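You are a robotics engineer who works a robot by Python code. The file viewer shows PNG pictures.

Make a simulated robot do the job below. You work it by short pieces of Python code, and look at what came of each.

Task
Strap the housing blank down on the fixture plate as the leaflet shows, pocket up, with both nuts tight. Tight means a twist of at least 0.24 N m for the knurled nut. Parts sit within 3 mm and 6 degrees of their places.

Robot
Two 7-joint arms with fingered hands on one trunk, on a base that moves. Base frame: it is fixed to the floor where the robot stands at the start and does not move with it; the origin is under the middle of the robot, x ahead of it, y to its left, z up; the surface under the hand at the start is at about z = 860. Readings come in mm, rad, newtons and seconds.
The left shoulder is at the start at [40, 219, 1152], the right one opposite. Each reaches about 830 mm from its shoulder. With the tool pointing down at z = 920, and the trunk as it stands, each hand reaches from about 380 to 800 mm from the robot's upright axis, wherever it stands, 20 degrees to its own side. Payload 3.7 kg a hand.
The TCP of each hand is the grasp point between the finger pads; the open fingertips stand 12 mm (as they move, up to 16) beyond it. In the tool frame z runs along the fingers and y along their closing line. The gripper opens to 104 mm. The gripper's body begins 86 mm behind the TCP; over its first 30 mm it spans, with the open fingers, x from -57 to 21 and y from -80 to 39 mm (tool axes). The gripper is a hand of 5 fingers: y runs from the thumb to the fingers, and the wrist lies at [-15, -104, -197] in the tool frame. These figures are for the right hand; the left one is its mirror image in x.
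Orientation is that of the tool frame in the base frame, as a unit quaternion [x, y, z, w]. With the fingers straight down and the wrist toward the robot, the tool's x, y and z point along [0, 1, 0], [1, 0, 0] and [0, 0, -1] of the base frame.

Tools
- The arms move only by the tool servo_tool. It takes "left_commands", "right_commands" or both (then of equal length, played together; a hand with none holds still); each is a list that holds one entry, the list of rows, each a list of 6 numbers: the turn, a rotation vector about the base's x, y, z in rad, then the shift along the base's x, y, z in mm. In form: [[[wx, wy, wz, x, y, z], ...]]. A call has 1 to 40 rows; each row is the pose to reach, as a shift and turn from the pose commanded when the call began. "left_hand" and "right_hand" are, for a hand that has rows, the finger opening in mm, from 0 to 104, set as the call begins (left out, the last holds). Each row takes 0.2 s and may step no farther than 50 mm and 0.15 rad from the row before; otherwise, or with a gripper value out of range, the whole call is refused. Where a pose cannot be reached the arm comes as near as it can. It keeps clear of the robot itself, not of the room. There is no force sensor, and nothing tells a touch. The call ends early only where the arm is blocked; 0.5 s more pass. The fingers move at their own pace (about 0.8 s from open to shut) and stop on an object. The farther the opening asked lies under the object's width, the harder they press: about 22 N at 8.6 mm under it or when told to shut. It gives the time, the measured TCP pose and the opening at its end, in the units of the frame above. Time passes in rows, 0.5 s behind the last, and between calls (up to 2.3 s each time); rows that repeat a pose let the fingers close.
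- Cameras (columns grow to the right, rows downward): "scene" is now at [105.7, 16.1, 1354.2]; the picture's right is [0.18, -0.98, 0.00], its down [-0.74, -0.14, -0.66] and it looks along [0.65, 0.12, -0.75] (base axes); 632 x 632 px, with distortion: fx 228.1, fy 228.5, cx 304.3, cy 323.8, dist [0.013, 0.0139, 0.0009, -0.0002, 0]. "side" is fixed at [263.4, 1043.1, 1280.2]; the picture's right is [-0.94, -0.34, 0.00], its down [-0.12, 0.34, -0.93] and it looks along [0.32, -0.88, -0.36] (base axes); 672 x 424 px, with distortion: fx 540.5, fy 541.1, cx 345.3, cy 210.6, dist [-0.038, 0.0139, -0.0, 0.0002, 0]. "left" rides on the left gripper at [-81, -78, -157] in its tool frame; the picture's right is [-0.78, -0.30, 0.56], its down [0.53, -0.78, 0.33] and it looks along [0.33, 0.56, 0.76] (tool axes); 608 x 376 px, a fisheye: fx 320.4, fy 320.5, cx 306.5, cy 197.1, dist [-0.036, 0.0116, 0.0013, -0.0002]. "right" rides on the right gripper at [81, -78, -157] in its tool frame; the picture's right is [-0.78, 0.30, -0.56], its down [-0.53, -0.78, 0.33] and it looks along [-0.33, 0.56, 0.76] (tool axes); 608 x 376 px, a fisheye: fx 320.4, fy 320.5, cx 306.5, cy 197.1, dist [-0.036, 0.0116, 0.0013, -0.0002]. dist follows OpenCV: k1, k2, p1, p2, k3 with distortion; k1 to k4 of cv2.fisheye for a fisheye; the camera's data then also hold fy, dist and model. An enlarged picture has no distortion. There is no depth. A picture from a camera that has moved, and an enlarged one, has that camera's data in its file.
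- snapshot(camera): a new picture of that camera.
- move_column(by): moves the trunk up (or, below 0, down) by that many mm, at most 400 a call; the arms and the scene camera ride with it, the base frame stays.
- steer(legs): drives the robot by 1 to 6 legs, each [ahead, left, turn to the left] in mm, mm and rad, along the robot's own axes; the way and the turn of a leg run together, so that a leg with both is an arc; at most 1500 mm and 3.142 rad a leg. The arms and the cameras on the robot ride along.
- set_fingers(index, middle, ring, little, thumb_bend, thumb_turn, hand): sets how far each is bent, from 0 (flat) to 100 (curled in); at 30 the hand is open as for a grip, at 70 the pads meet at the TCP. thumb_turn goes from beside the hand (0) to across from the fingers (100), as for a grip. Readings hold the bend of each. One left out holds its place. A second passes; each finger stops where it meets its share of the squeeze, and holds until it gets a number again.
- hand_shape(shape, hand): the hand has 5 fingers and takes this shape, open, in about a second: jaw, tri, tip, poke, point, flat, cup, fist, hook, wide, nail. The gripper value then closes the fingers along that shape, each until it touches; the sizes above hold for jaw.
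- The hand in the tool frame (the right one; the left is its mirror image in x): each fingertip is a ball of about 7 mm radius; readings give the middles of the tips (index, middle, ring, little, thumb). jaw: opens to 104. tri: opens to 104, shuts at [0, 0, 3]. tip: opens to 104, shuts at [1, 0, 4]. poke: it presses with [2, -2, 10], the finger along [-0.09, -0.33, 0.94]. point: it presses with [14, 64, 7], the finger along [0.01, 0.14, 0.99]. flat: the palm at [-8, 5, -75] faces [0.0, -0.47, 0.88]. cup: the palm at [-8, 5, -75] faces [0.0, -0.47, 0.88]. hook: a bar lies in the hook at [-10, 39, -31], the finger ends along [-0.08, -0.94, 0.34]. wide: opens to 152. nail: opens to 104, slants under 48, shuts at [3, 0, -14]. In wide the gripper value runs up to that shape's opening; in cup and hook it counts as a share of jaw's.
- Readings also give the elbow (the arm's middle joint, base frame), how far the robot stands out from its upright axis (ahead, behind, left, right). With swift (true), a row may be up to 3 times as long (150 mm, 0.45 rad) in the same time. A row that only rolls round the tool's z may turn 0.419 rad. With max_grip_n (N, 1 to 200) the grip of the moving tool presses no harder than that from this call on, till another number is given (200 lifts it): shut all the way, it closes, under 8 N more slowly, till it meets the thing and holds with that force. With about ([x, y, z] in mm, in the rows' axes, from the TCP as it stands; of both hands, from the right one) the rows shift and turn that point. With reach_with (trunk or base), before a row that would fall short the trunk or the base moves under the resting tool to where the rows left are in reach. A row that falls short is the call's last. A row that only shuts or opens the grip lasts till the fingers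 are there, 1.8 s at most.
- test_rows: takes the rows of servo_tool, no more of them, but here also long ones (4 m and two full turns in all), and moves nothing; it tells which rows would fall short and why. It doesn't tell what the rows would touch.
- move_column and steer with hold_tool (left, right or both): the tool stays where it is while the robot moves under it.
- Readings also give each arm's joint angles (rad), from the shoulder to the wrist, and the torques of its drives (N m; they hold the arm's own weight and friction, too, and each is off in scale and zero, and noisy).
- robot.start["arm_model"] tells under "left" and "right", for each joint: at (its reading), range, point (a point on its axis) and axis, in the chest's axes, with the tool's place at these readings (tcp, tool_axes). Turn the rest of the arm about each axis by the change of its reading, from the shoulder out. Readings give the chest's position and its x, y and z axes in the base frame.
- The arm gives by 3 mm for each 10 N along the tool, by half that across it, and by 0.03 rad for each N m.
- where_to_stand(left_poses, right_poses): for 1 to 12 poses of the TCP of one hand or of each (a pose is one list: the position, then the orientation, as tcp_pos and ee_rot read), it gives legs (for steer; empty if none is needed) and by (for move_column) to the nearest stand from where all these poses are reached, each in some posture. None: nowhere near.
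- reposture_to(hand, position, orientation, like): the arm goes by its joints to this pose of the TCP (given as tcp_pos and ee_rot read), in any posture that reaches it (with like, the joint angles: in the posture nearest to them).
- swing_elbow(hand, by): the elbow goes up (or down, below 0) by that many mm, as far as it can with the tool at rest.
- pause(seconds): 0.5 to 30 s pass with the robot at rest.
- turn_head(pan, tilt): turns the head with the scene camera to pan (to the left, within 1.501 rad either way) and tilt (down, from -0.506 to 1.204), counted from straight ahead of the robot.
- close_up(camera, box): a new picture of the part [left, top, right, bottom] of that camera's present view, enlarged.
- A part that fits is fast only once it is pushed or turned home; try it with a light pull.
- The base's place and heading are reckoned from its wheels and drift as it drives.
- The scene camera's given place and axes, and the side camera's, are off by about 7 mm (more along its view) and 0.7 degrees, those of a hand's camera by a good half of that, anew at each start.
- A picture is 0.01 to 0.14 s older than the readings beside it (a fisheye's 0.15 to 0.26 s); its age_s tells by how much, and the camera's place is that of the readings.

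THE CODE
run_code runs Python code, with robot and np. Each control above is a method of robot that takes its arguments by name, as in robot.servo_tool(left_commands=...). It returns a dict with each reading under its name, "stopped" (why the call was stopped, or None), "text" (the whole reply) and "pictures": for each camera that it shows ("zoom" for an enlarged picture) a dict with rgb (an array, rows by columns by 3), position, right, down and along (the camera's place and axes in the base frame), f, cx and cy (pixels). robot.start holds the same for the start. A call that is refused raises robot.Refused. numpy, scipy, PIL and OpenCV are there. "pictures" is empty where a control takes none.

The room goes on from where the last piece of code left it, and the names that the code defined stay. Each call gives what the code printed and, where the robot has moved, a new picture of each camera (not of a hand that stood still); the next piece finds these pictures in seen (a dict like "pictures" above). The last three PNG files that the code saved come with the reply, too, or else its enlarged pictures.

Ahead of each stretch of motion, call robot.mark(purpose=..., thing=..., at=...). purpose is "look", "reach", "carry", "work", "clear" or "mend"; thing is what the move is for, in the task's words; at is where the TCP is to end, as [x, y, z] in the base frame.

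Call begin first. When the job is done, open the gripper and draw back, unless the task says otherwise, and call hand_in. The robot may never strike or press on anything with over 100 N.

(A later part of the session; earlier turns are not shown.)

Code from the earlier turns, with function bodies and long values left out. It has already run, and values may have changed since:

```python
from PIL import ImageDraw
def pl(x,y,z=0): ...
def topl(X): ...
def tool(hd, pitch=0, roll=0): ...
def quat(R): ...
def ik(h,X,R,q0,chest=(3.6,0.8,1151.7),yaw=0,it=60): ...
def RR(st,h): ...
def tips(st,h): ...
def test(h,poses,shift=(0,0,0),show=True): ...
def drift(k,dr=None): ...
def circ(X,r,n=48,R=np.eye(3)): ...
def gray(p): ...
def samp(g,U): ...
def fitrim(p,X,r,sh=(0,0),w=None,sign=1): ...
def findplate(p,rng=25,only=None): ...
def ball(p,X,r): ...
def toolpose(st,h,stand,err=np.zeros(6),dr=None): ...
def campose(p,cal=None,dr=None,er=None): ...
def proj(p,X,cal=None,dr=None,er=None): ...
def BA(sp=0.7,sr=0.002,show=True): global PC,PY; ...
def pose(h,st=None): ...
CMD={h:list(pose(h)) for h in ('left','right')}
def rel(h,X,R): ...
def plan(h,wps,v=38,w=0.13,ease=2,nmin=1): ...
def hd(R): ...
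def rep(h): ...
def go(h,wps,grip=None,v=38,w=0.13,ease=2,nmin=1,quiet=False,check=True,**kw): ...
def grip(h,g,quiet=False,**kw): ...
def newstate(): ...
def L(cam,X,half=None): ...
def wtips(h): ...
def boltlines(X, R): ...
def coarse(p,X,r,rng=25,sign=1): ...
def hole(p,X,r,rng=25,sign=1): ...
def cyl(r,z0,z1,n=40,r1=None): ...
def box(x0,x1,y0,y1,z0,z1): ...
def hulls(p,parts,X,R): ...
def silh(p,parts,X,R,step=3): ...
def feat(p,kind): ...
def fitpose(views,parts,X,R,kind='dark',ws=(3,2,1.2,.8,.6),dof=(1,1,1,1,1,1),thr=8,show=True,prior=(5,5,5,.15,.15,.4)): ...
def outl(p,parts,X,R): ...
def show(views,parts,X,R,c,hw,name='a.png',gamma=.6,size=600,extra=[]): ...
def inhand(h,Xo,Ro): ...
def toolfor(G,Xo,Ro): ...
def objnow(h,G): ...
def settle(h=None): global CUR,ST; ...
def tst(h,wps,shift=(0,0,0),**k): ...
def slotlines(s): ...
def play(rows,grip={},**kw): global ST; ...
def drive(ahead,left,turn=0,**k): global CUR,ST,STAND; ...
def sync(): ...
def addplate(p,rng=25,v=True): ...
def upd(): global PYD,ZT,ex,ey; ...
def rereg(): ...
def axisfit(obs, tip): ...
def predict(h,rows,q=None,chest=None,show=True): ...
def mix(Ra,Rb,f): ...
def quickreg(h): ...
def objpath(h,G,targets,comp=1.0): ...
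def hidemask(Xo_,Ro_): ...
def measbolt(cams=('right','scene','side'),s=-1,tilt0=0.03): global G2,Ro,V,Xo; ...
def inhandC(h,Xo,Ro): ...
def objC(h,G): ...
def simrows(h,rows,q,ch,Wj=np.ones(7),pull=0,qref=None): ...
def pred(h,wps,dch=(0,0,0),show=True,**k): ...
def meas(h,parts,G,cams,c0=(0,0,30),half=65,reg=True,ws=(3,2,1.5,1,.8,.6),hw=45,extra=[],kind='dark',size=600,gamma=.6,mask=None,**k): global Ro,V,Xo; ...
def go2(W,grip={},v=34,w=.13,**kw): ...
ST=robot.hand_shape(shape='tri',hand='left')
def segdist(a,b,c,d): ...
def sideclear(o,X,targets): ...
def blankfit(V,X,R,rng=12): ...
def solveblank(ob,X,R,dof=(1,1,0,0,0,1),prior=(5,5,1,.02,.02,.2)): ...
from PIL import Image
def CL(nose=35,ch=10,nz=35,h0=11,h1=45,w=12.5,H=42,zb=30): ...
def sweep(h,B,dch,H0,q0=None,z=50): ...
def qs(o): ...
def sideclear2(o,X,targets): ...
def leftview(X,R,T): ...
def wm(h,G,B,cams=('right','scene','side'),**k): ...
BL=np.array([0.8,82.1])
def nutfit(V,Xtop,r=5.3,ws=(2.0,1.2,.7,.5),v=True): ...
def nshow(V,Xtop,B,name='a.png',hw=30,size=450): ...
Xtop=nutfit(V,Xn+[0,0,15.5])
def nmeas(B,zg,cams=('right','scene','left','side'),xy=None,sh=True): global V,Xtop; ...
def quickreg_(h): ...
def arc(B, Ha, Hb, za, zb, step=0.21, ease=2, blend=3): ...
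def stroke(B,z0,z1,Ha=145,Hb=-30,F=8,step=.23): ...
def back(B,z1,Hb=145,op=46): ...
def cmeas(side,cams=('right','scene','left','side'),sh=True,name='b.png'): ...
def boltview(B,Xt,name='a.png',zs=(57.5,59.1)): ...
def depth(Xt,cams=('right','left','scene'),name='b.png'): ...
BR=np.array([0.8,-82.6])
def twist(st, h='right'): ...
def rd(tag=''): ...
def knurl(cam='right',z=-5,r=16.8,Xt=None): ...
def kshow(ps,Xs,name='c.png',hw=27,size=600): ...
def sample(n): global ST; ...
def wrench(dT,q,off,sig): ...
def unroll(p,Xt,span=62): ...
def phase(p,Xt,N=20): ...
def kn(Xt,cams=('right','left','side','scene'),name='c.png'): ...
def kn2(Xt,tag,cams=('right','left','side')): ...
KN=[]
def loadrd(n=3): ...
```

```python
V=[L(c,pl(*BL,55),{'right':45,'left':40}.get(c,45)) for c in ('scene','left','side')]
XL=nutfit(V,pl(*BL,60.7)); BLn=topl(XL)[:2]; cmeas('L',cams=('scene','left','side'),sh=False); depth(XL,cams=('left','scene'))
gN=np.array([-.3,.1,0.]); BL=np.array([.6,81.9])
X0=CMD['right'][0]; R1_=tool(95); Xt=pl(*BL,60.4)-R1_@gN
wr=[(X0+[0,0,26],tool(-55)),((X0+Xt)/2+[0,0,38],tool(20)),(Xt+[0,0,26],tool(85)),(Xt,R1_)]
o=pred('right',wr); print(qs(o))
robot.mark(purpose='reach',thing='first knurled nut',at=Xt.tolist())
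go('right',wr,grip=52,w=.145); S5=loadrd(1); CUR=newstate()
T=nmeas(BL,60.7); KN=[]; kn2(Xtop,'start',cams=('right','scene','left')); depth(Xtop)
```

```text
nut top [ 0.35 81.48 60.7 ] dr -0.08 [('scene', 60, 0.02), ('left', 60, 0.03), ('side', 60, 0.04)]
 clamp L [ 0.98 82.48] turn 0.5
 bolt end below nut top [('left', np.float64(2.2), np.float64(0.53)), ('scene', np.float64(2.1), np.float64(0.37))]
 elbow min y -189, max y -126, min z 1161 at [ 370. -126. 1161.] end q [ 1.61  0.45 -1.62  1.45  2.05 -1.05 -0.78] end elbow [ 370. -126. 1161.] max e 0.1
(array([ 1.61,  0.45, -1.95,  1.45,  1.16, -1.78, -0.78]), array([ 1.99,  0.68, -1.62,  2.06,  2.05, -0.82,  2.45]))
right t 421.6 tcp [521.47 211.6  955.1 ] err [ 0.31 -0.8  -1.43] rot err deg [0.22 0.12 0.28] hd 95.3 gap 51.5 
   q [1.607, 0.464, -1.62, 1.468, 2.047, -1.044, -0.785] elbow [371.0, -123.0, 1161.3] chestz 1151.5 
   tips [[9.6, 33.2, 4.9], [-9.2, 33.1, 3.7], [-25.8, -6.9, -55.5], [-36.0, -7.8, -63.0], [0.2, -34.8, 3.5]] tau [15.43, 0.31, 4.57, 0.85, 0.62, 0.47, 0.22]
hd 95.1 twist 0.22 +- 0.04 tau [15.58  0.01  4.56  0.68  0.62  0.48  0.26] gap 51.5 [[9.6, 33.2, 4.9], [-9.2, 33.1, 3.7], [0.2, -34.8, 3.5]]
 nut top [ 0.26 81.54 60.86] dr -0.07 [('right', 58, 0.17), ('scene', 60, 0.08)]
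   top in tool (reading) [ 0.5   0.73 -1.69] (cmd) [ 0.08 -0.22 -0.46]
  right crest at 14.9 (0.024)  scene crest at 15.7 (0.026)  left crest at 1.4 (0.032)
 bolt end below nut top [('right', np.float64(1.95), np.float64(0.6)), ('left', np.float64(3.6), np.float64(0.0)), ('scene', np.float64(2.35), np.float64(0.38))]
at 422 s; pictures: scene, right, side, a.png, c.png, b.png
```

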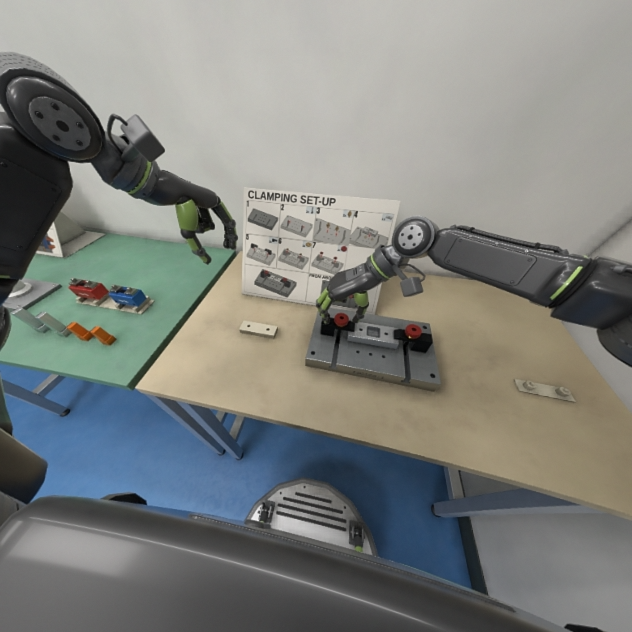

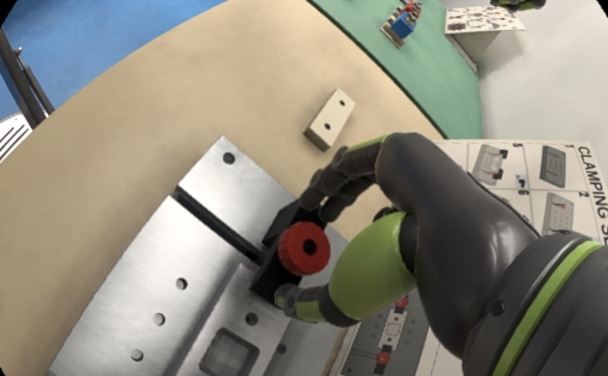

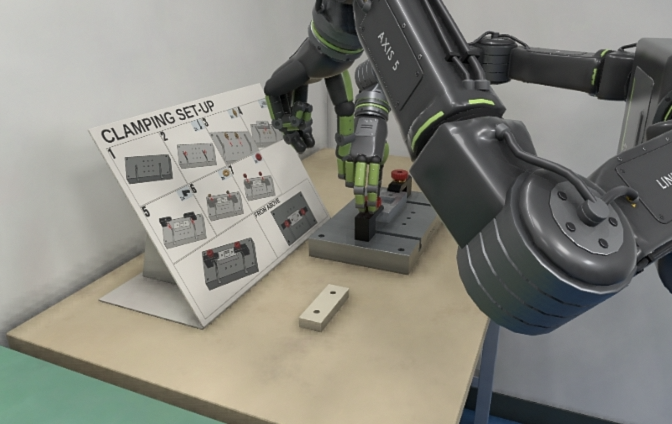

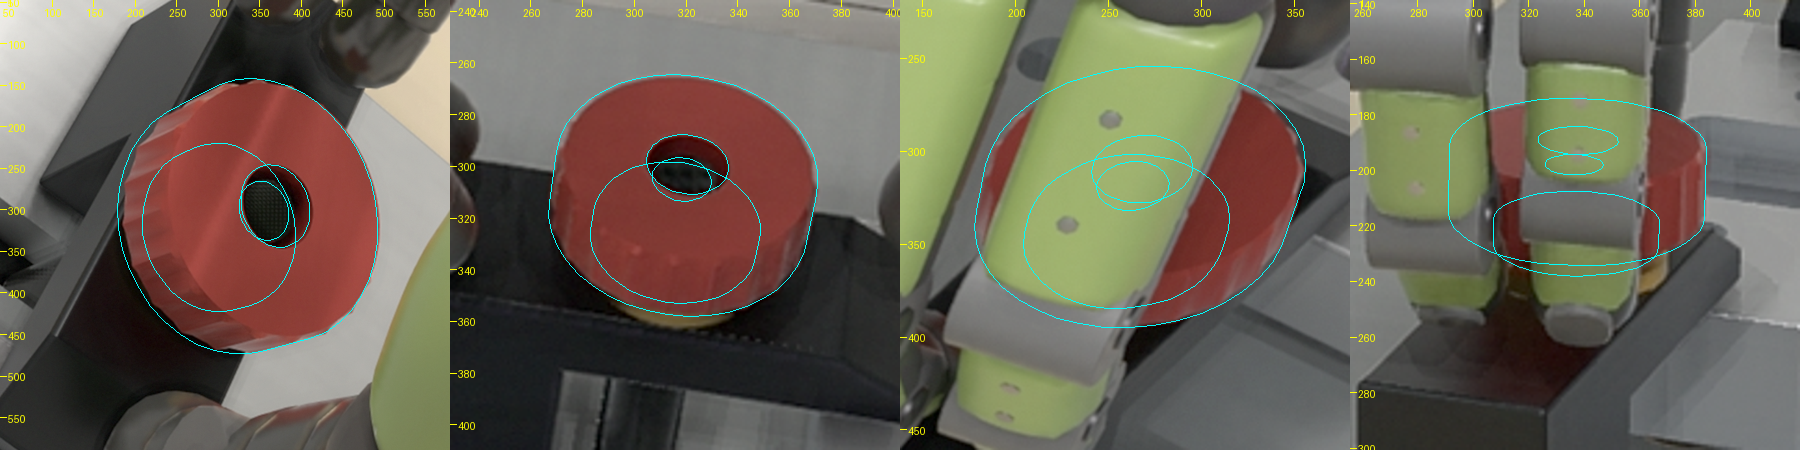

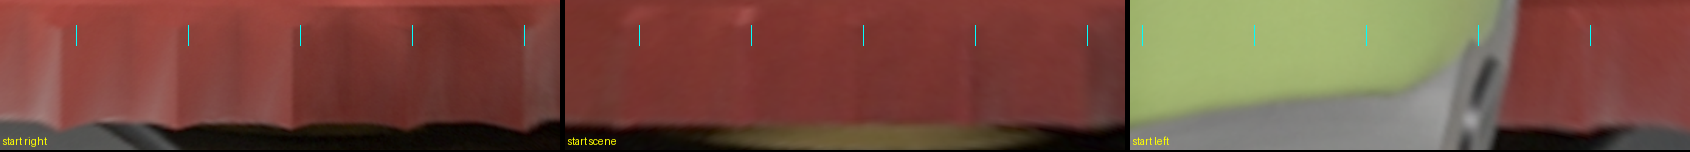

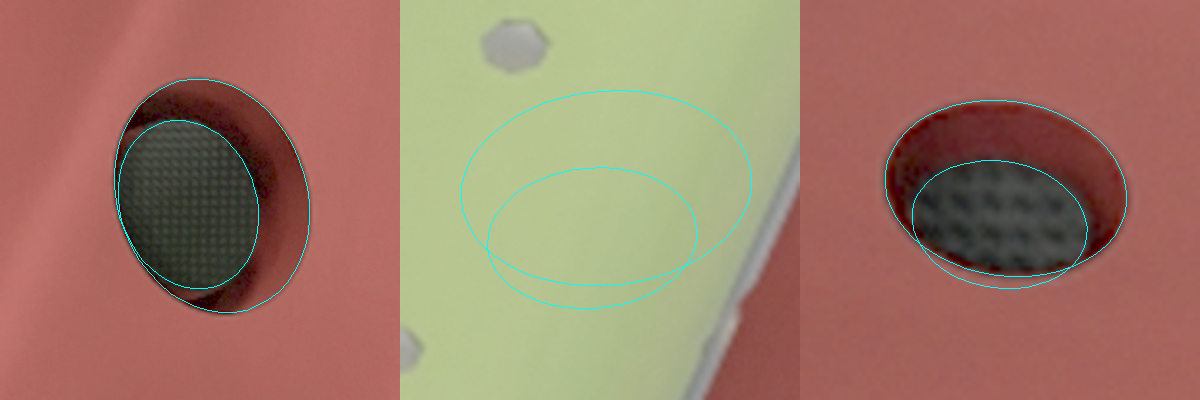

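```python
robot.mark(purpose='work',thing='first knurled nut',at=CMD['right'][0].tolist())
gN=np.array([.5,0.,0.]); BL=np.array([.6,81.8])
play({'right':[tuple(CMD['right'])]+arc(BL,95,30,60.4,60.3,step=.15,blend=9)},{'right':0},max_grip_n=200); S6=loadrd(2); CUR=newstate()
T=nmeas(BL,60.7); cmeas('L',sh=False); kn2(Xtop,'30',cams=('right','scene','side')); depth(Xtop)
```

```text
hd 30.7 twist 0.35 +- 0.03 tau [14.51 -0.68  5.38 -1.15 -0.78  1.02  0.48] gap 20.8 [[7.9, 17.9, 3.8], [-9.8, 15.9, 2.9], [-2.1, -20.7, 3.5]]
 nut top [ 0.21 81.72 60.62] dr -0.05 [('right', 58, 0.14), ('scene', 60, 0.03), ('left', 60, 0.08), ('side', 60, 0.06)]
   top in tool (reading) [ 2.16 -1.74 -2.26] (cmd) [ 0.64 -0.37 -0.32]
 clamp L [ 1.02 82.65] turn 0.5
  right crest at 8.8 (0.043)  scene crest at 8.1 (0.056)  side crest at 9.9 (0.073)
 bolt end below nut top [('right', np.float64(1.85), np.float64(0.65)), ('left', np.float64(2.25), np.float64(0.58)), ('scene', np.float64(1.9), np.float64(0.38))]
at 427 s; pictures: scene, right, side, a.png, c.png, b.png
```

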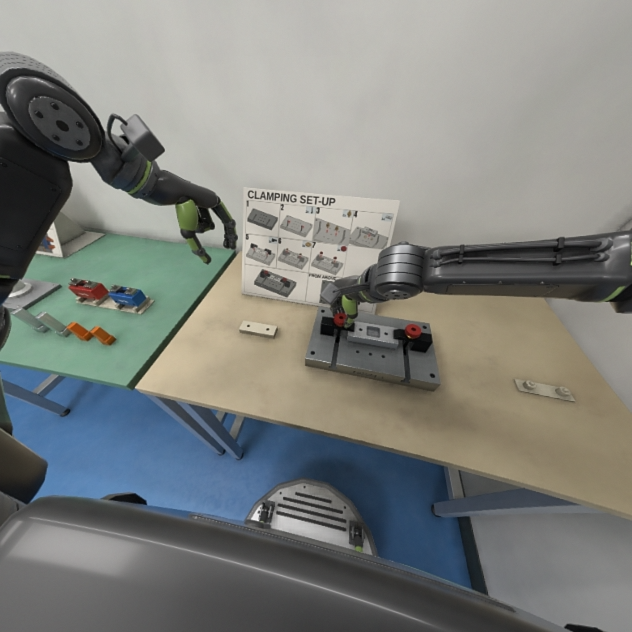

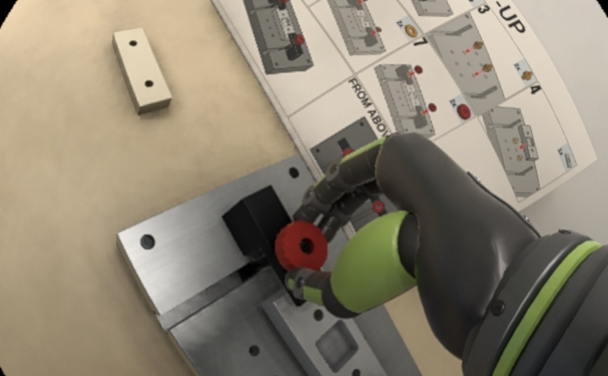

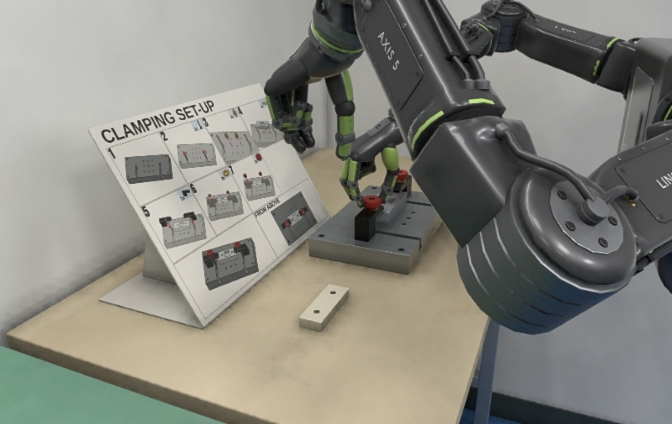

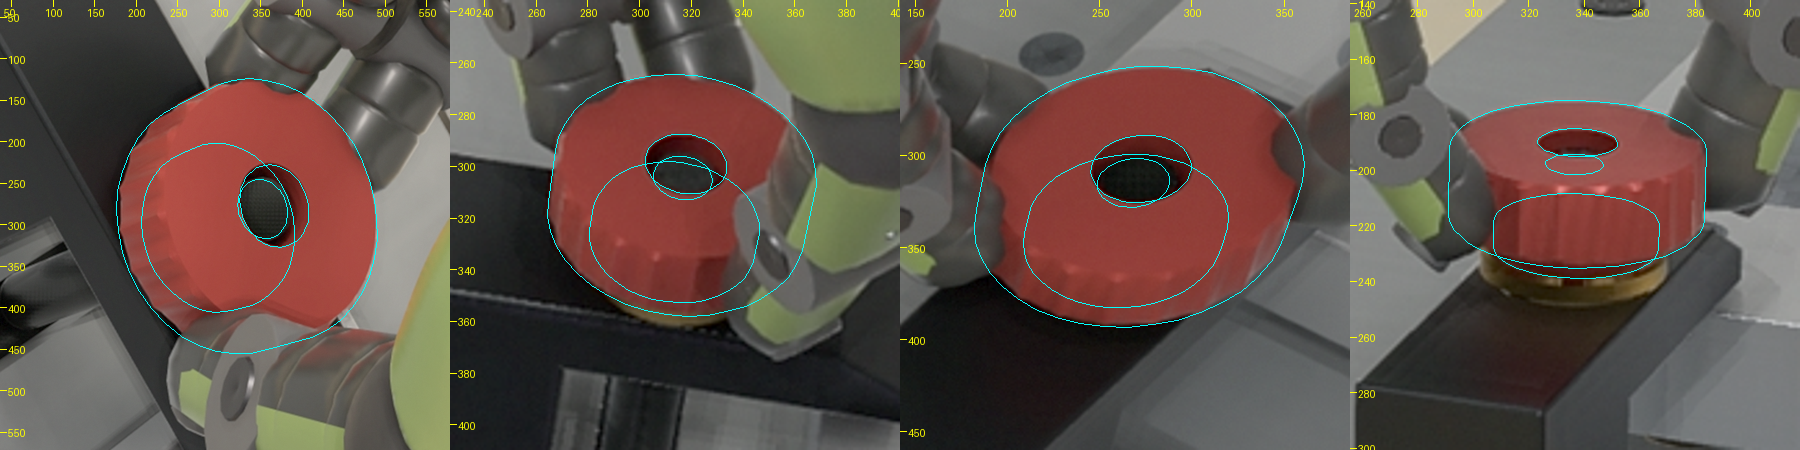

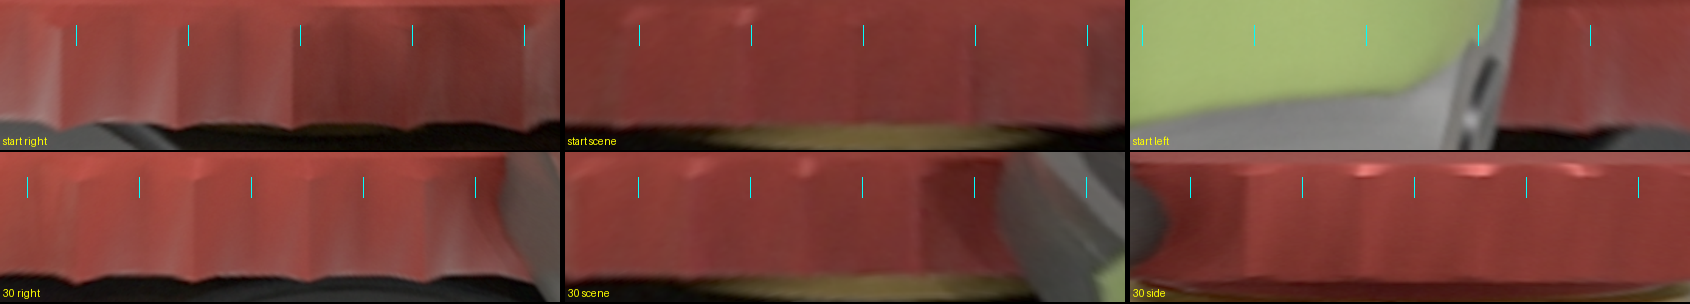

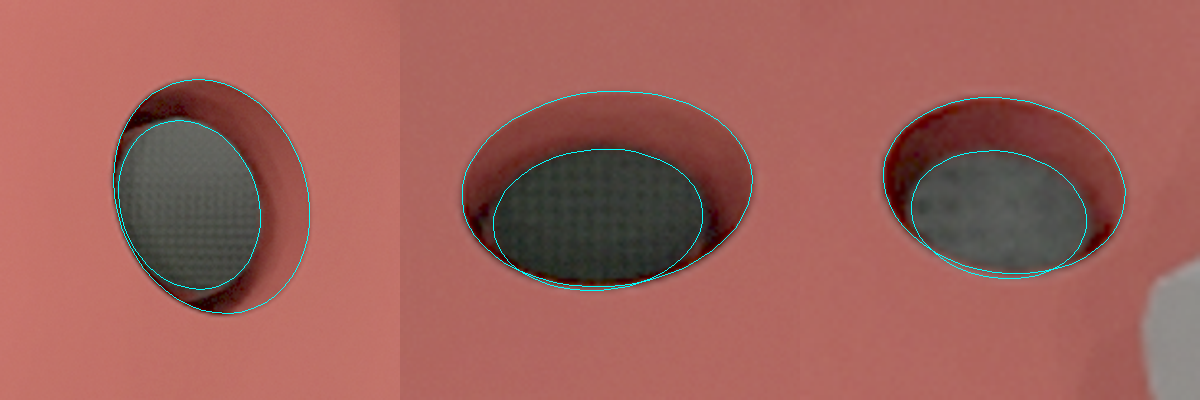

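```python
for Ha,Hb in ((30,15),(15,0)):
    play({'right':arc(BL,Ha,Hb,60.3,60.3,step=.12,ease=1,blend=2)}); S6=loadrd(2); CUR=newstate()
    T=nmeas(BL,60.7); cmeas('L',sh=False); kn2(Xtop,str(Hb),cams=('right','left','side'))
```

```text
hd 15.5 twist 0.42 +- 0.03 tau [14.25 -1.28  5.9  -0.48 -1.05  1.06  0.62] gap 21.0 [[7.9, 17.9, 3.8], [-9.8, 15.9, 2.9], [-2.9, -20.9, 3.3]]
 nut top [ 0.28 81.64 60.51] dr -0.06 [('right', 60, 0.12), ('scene', 42, 0.03), ('left', 60, 0.07), ('side', 60, 0.06)]
   top in tool (reading) [ 2.83 -1.33 -1.46] (cmd) [ 0.44 -0.35 -0.21]
 clamp L [ 0.97 82.52] turn 0.1
  right crest at 17.4 (0.066)  left crest at 1.0 (0.037)  side crest at 1.3 (0.072)
hd 0.2 twist 0.00 +- 0.03 tau [14.72 -3.1   7.65 -1.43 -2.32  3.61  0.78] gap 20.1 [[7.2, 18.1, 4.5], [-9.2, 10.6, 1.0], [-2.1, -19.0, 1.8]]
 nut top [ 0.24 81.74 60.52] dr -0.02 [('right', 60, 0.07), ('scene', 28, 0.05), ('left', 60, 0.04), ('side', 60, 0.06)]
   top in tool (reading) [ 8.97 -1.53 -1.83] (cmd) [ 0.45 -0.36 -0.22]
 clamp L [ 1.07 82.61] turn 0.2
  right crest at 17.9 (0.034)  left crest at 1.0 (0.041)  side crest at 1.2 (0.073)
at 431 s; pictures: scene, right, side, a.png, c.png
```

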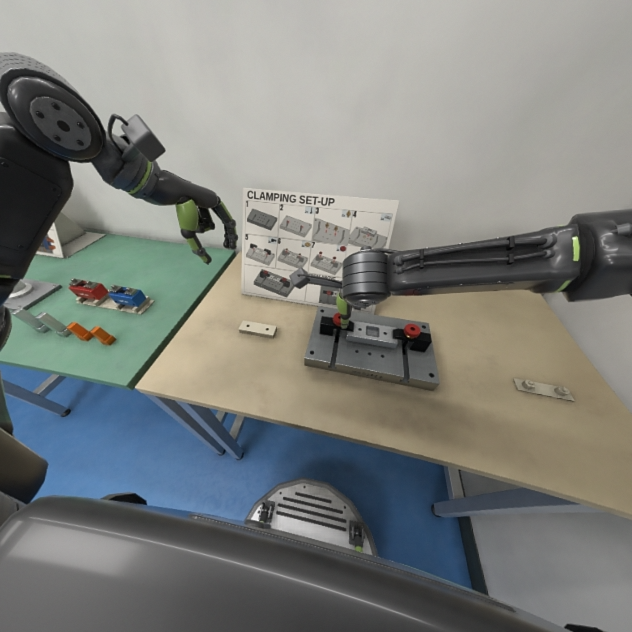

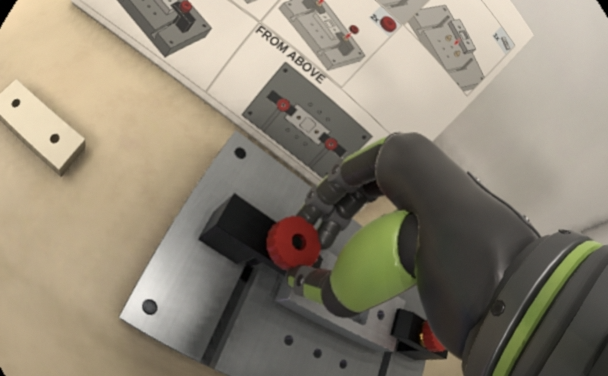

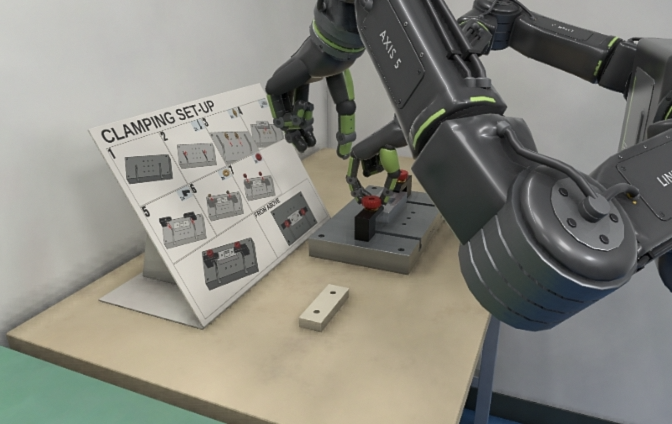

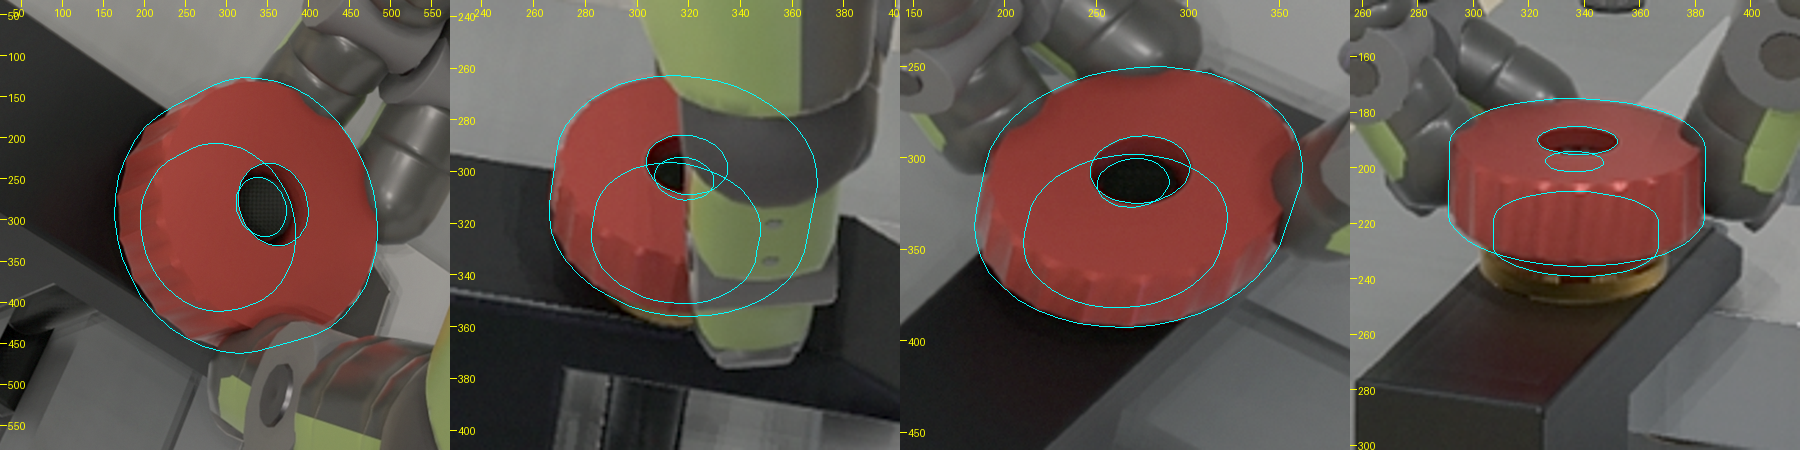

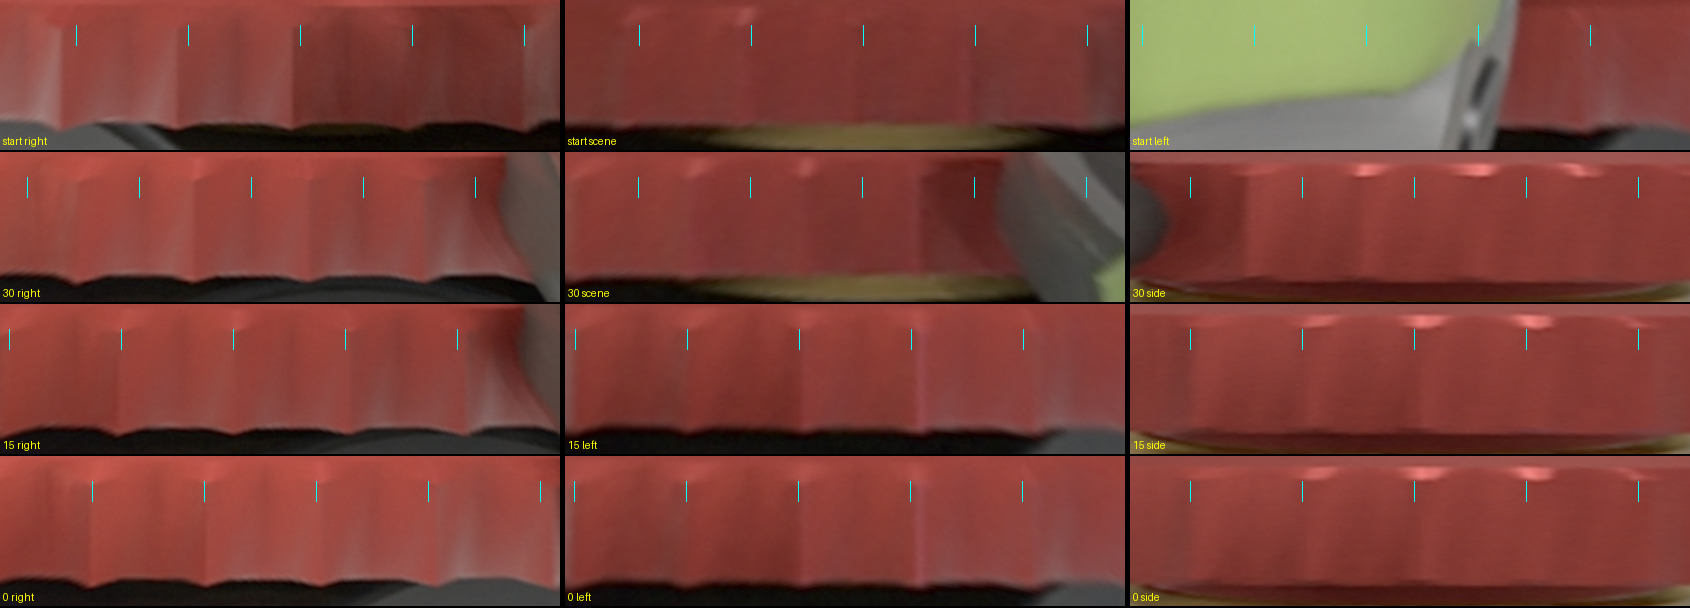

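```python
robot.mark(purpose='work',thing='first knurled nut',at=CMD['right'][0].tolist())
gN=np.array([-2.0,0.,0.]); BL=np.array([.3,81.7])
back(BL,60.2,Hb=50,op=50); S7=loadrd(2); CUR=newstate()
T=nmeas(BL,60.6); cmeas('L',sh=False); KN=[]; kn2(Xtop,'open50',cams=('right','scene','side'))
```

```text
hd 49.8 twist 0.20 +- 0.03 tau [13.72  0.04  4.35 -0.73 -0.39  0.53  0.18] gap 50.1 [[9.0, 31.6, 3.8], [-8.7, 33.3, 4.5], [-0.2, -33.5, 2.9]]
 nut top [ 0.21 81.51 60.77] dr -0.06 [('right', 59, 0.11), ('scene', 60, 0.04), ('left', 60, 0.03), ('side', 60, 0.06)]
   top in tool (reading) [-2.35 -0.95 -1.69] (cmd) [-2.04 -0.2  -0.57]
 clamp L [ 0.94 82.42] turn 0.2
  right crest at 16.7 (0.040)  scene crest at 16.9 (0.037)  side crest at 1.9 (0.077)
at 434 s; pictures: scene, right, side, a.png, c.png
```

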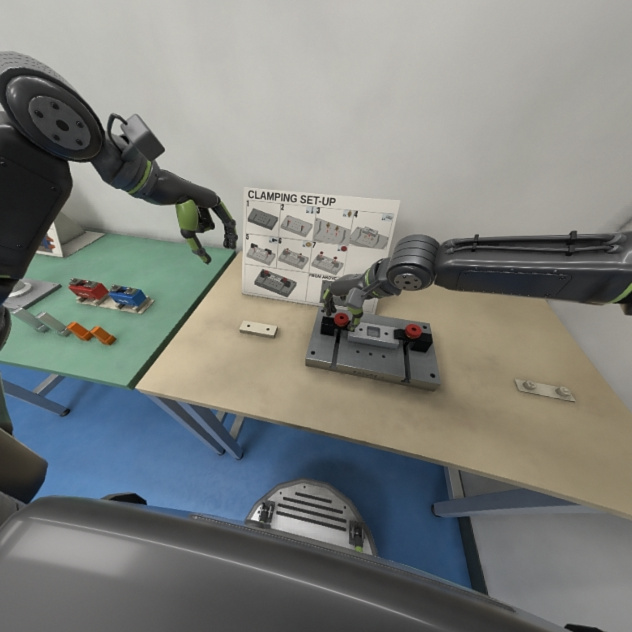

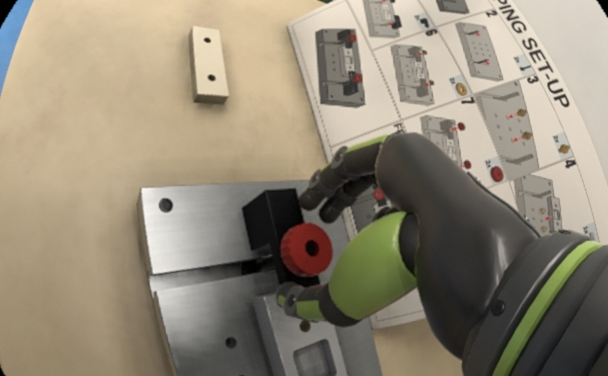

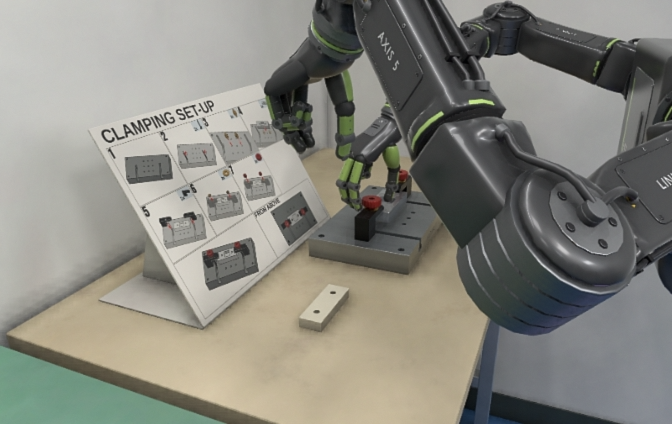

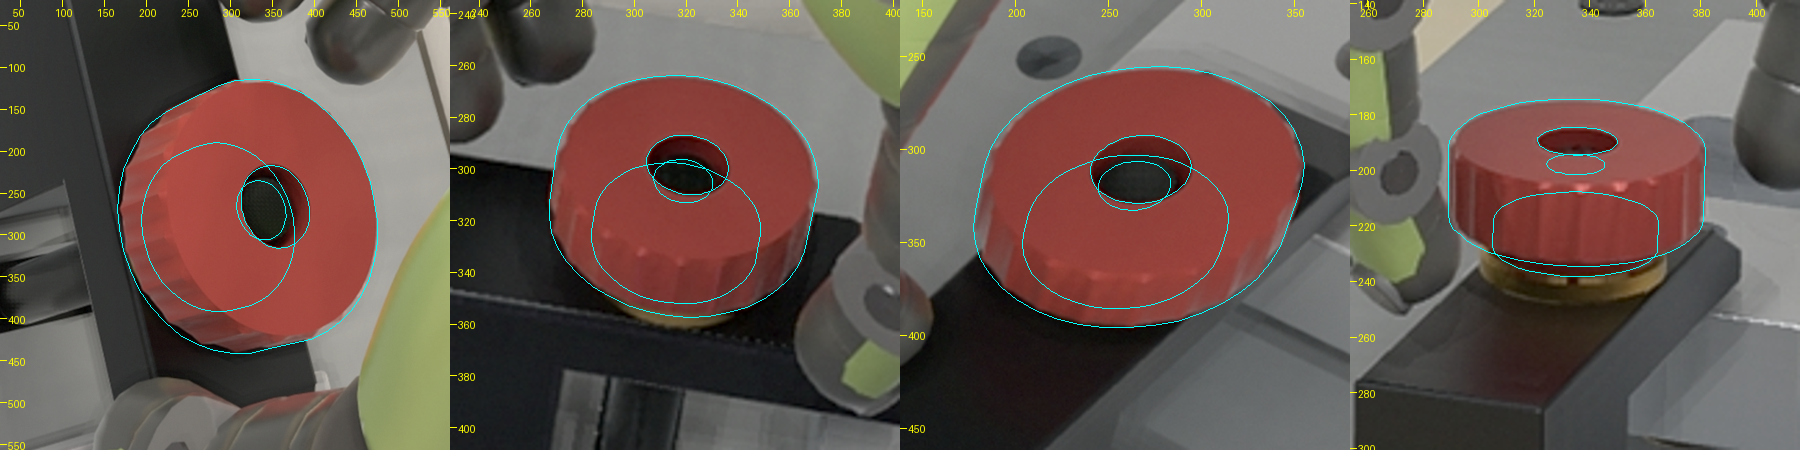

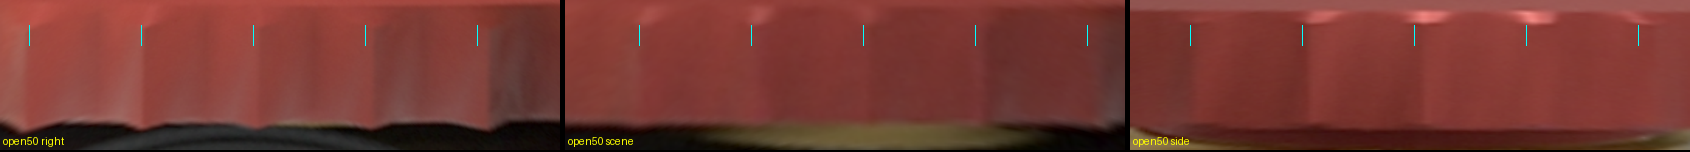

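```python
gN=np.array([-1.3,0.,0.])
play({'right':[tuple(CMD['right'])]+arc(BL,50,33,60.2,60.2,step=.12,ease=1,blend=4)},{'right':0},max_grip_n=200); S8=loadrd(2); CUR=newstate()
T=nmeas(BL,60.7); cmeas('L',sh=False); kn2(Xtop,'33',cams=('right','scene','side'))
```

```text
hd 33.5 twist 0.57 +- 0.03 tau [14.14  1.47  3.56 -3.23 -1.42 -1.03  0.29] gap 21.4 [[9.7, 14.7, 3.0], [-7.6, 19.4, 4.4], [-1.8, -21.6, 1.4]]
 nut top [ 0.29 81.53 60.59] dr -0.05 [('right', 59, 0.12), ('scene', 60, 0.03), ('left', 60, 0.02), ('side', 60, 0.05)]
   top in tool (reading) [-4.19 -0.05 -1.92] (cmd) [-1.43 -0.1  -0.39]
 clamp L [ 1.03 82.53] turn 0.2
  right crest at 14.9 (0.055)  scene crest at 14.1 (0.068)  side crest at 15.7 (0.099)
at 438 s; pictures: scene, right, side, a.png, c.png
```

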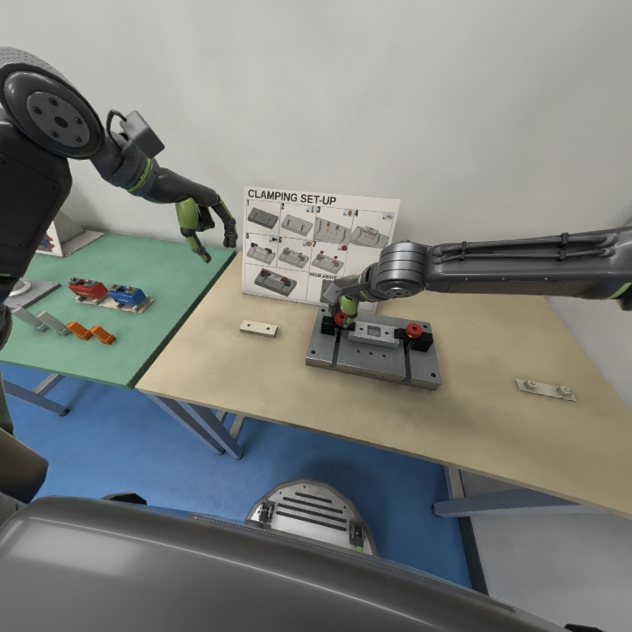

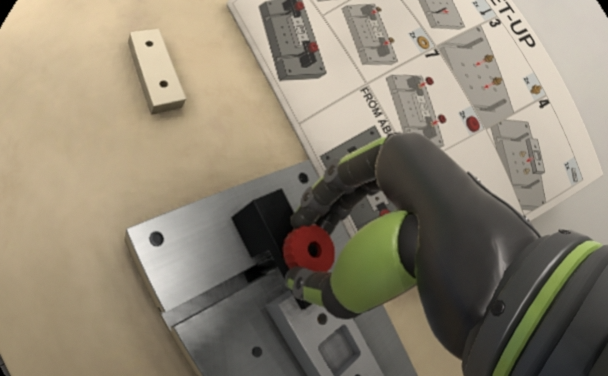

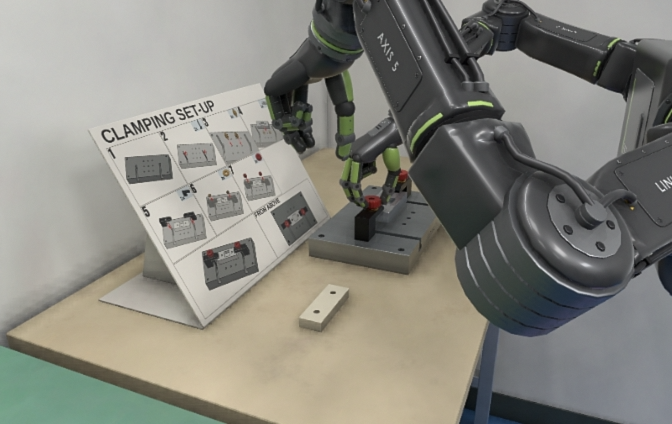

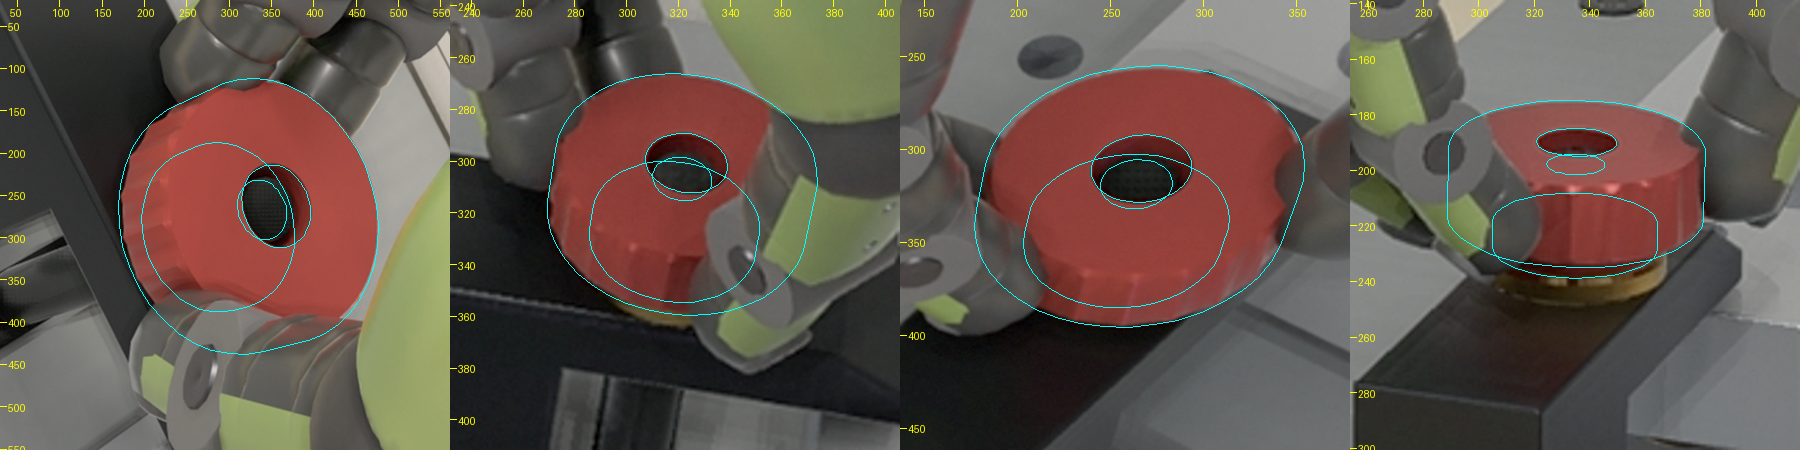

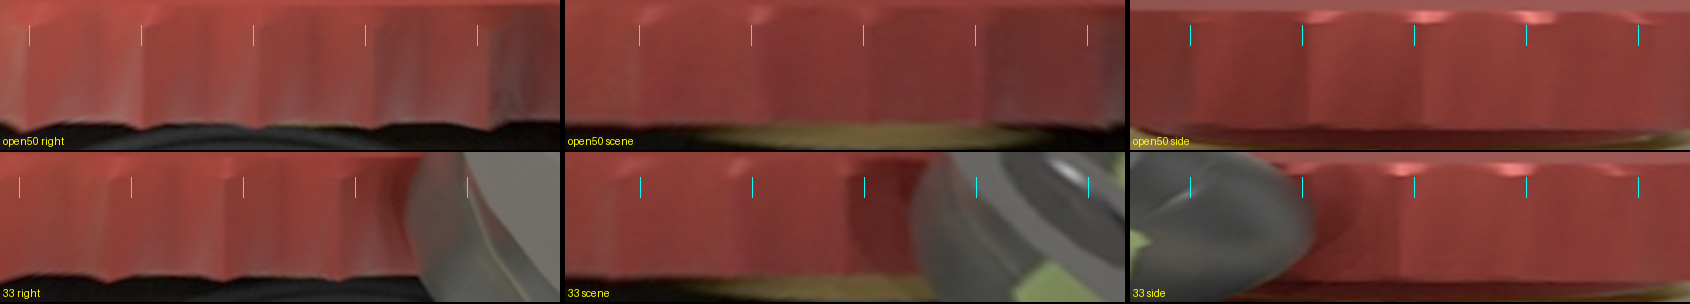

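```python
for Ha,Hb,g in ((33,21,-.2),(21,9,.3)):
    gN=np.array([g,0.,0.])
    play({'right':arc(BL,Ha,Hb,60.2,60.2,step=.12,ease=1,blend=2)}); S9=loadrd(2); CUR=newstate()
    T=nmeas(BL,60.7); cmeas('L',sh=False); kn2(Xtop,str(Hb),cams=('right','left','side'))
```

```text
hd 21.8 twist 0.62 +- 0.03 tau [14.31  1.68  3.21 -3.06 -1.59 -1.72  0.31] gap 21.5 [[9.0, 15.7, 3.3], [-7.6, 19.4, 4.4], [0.9, -21.3, 3.0]]
 nut top [ 0.32 81.46 60.58] dr -0.05 [('right', 60, 0.09), ('scene', 32, 0.03), ('left', 60, 0.02), ('side', 60, 0.06)]
   top in tool (reading) [-4.64 -0.24 -2.4 ] (cmd) [-0.43 -0.07 -0.38]
 clamp L [ 0.97 82.52] turn -0.1
  right crest at 0.8 (0.068)  left crest at 3.0 (0.033)  side crest at 2.5 (0.083)
hd 10.0 twist 0.67 +- 0.03 tau [14.22  2.22  2.5  -2.53 -1.12 -2.47  0.28] gap 21.6 [[9.0, 15.7, 3.3], [-8.2, 19.7, 4.4], [1.9, -21.0, 4.0]]
 nut top [ 0.38 81.17 60.5 ] dr -0.04 [('right', 60, 0.06), ('left', 60, 0.04), ('side', 60, 0.1)]
   top in tool (reading) [-5.11  0.27 -2.23] (cmd) [-0.23 -0.02 -0.3 ]
 clamp L [ 0.94 82.39] turn -0.3
  right crest at 8.2 (0.075)  left crest at 9.0 (0.052)  side crest at 10.2 (0.070)
at 442 s; pictures: scene, right, side, a.png, c.png
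```

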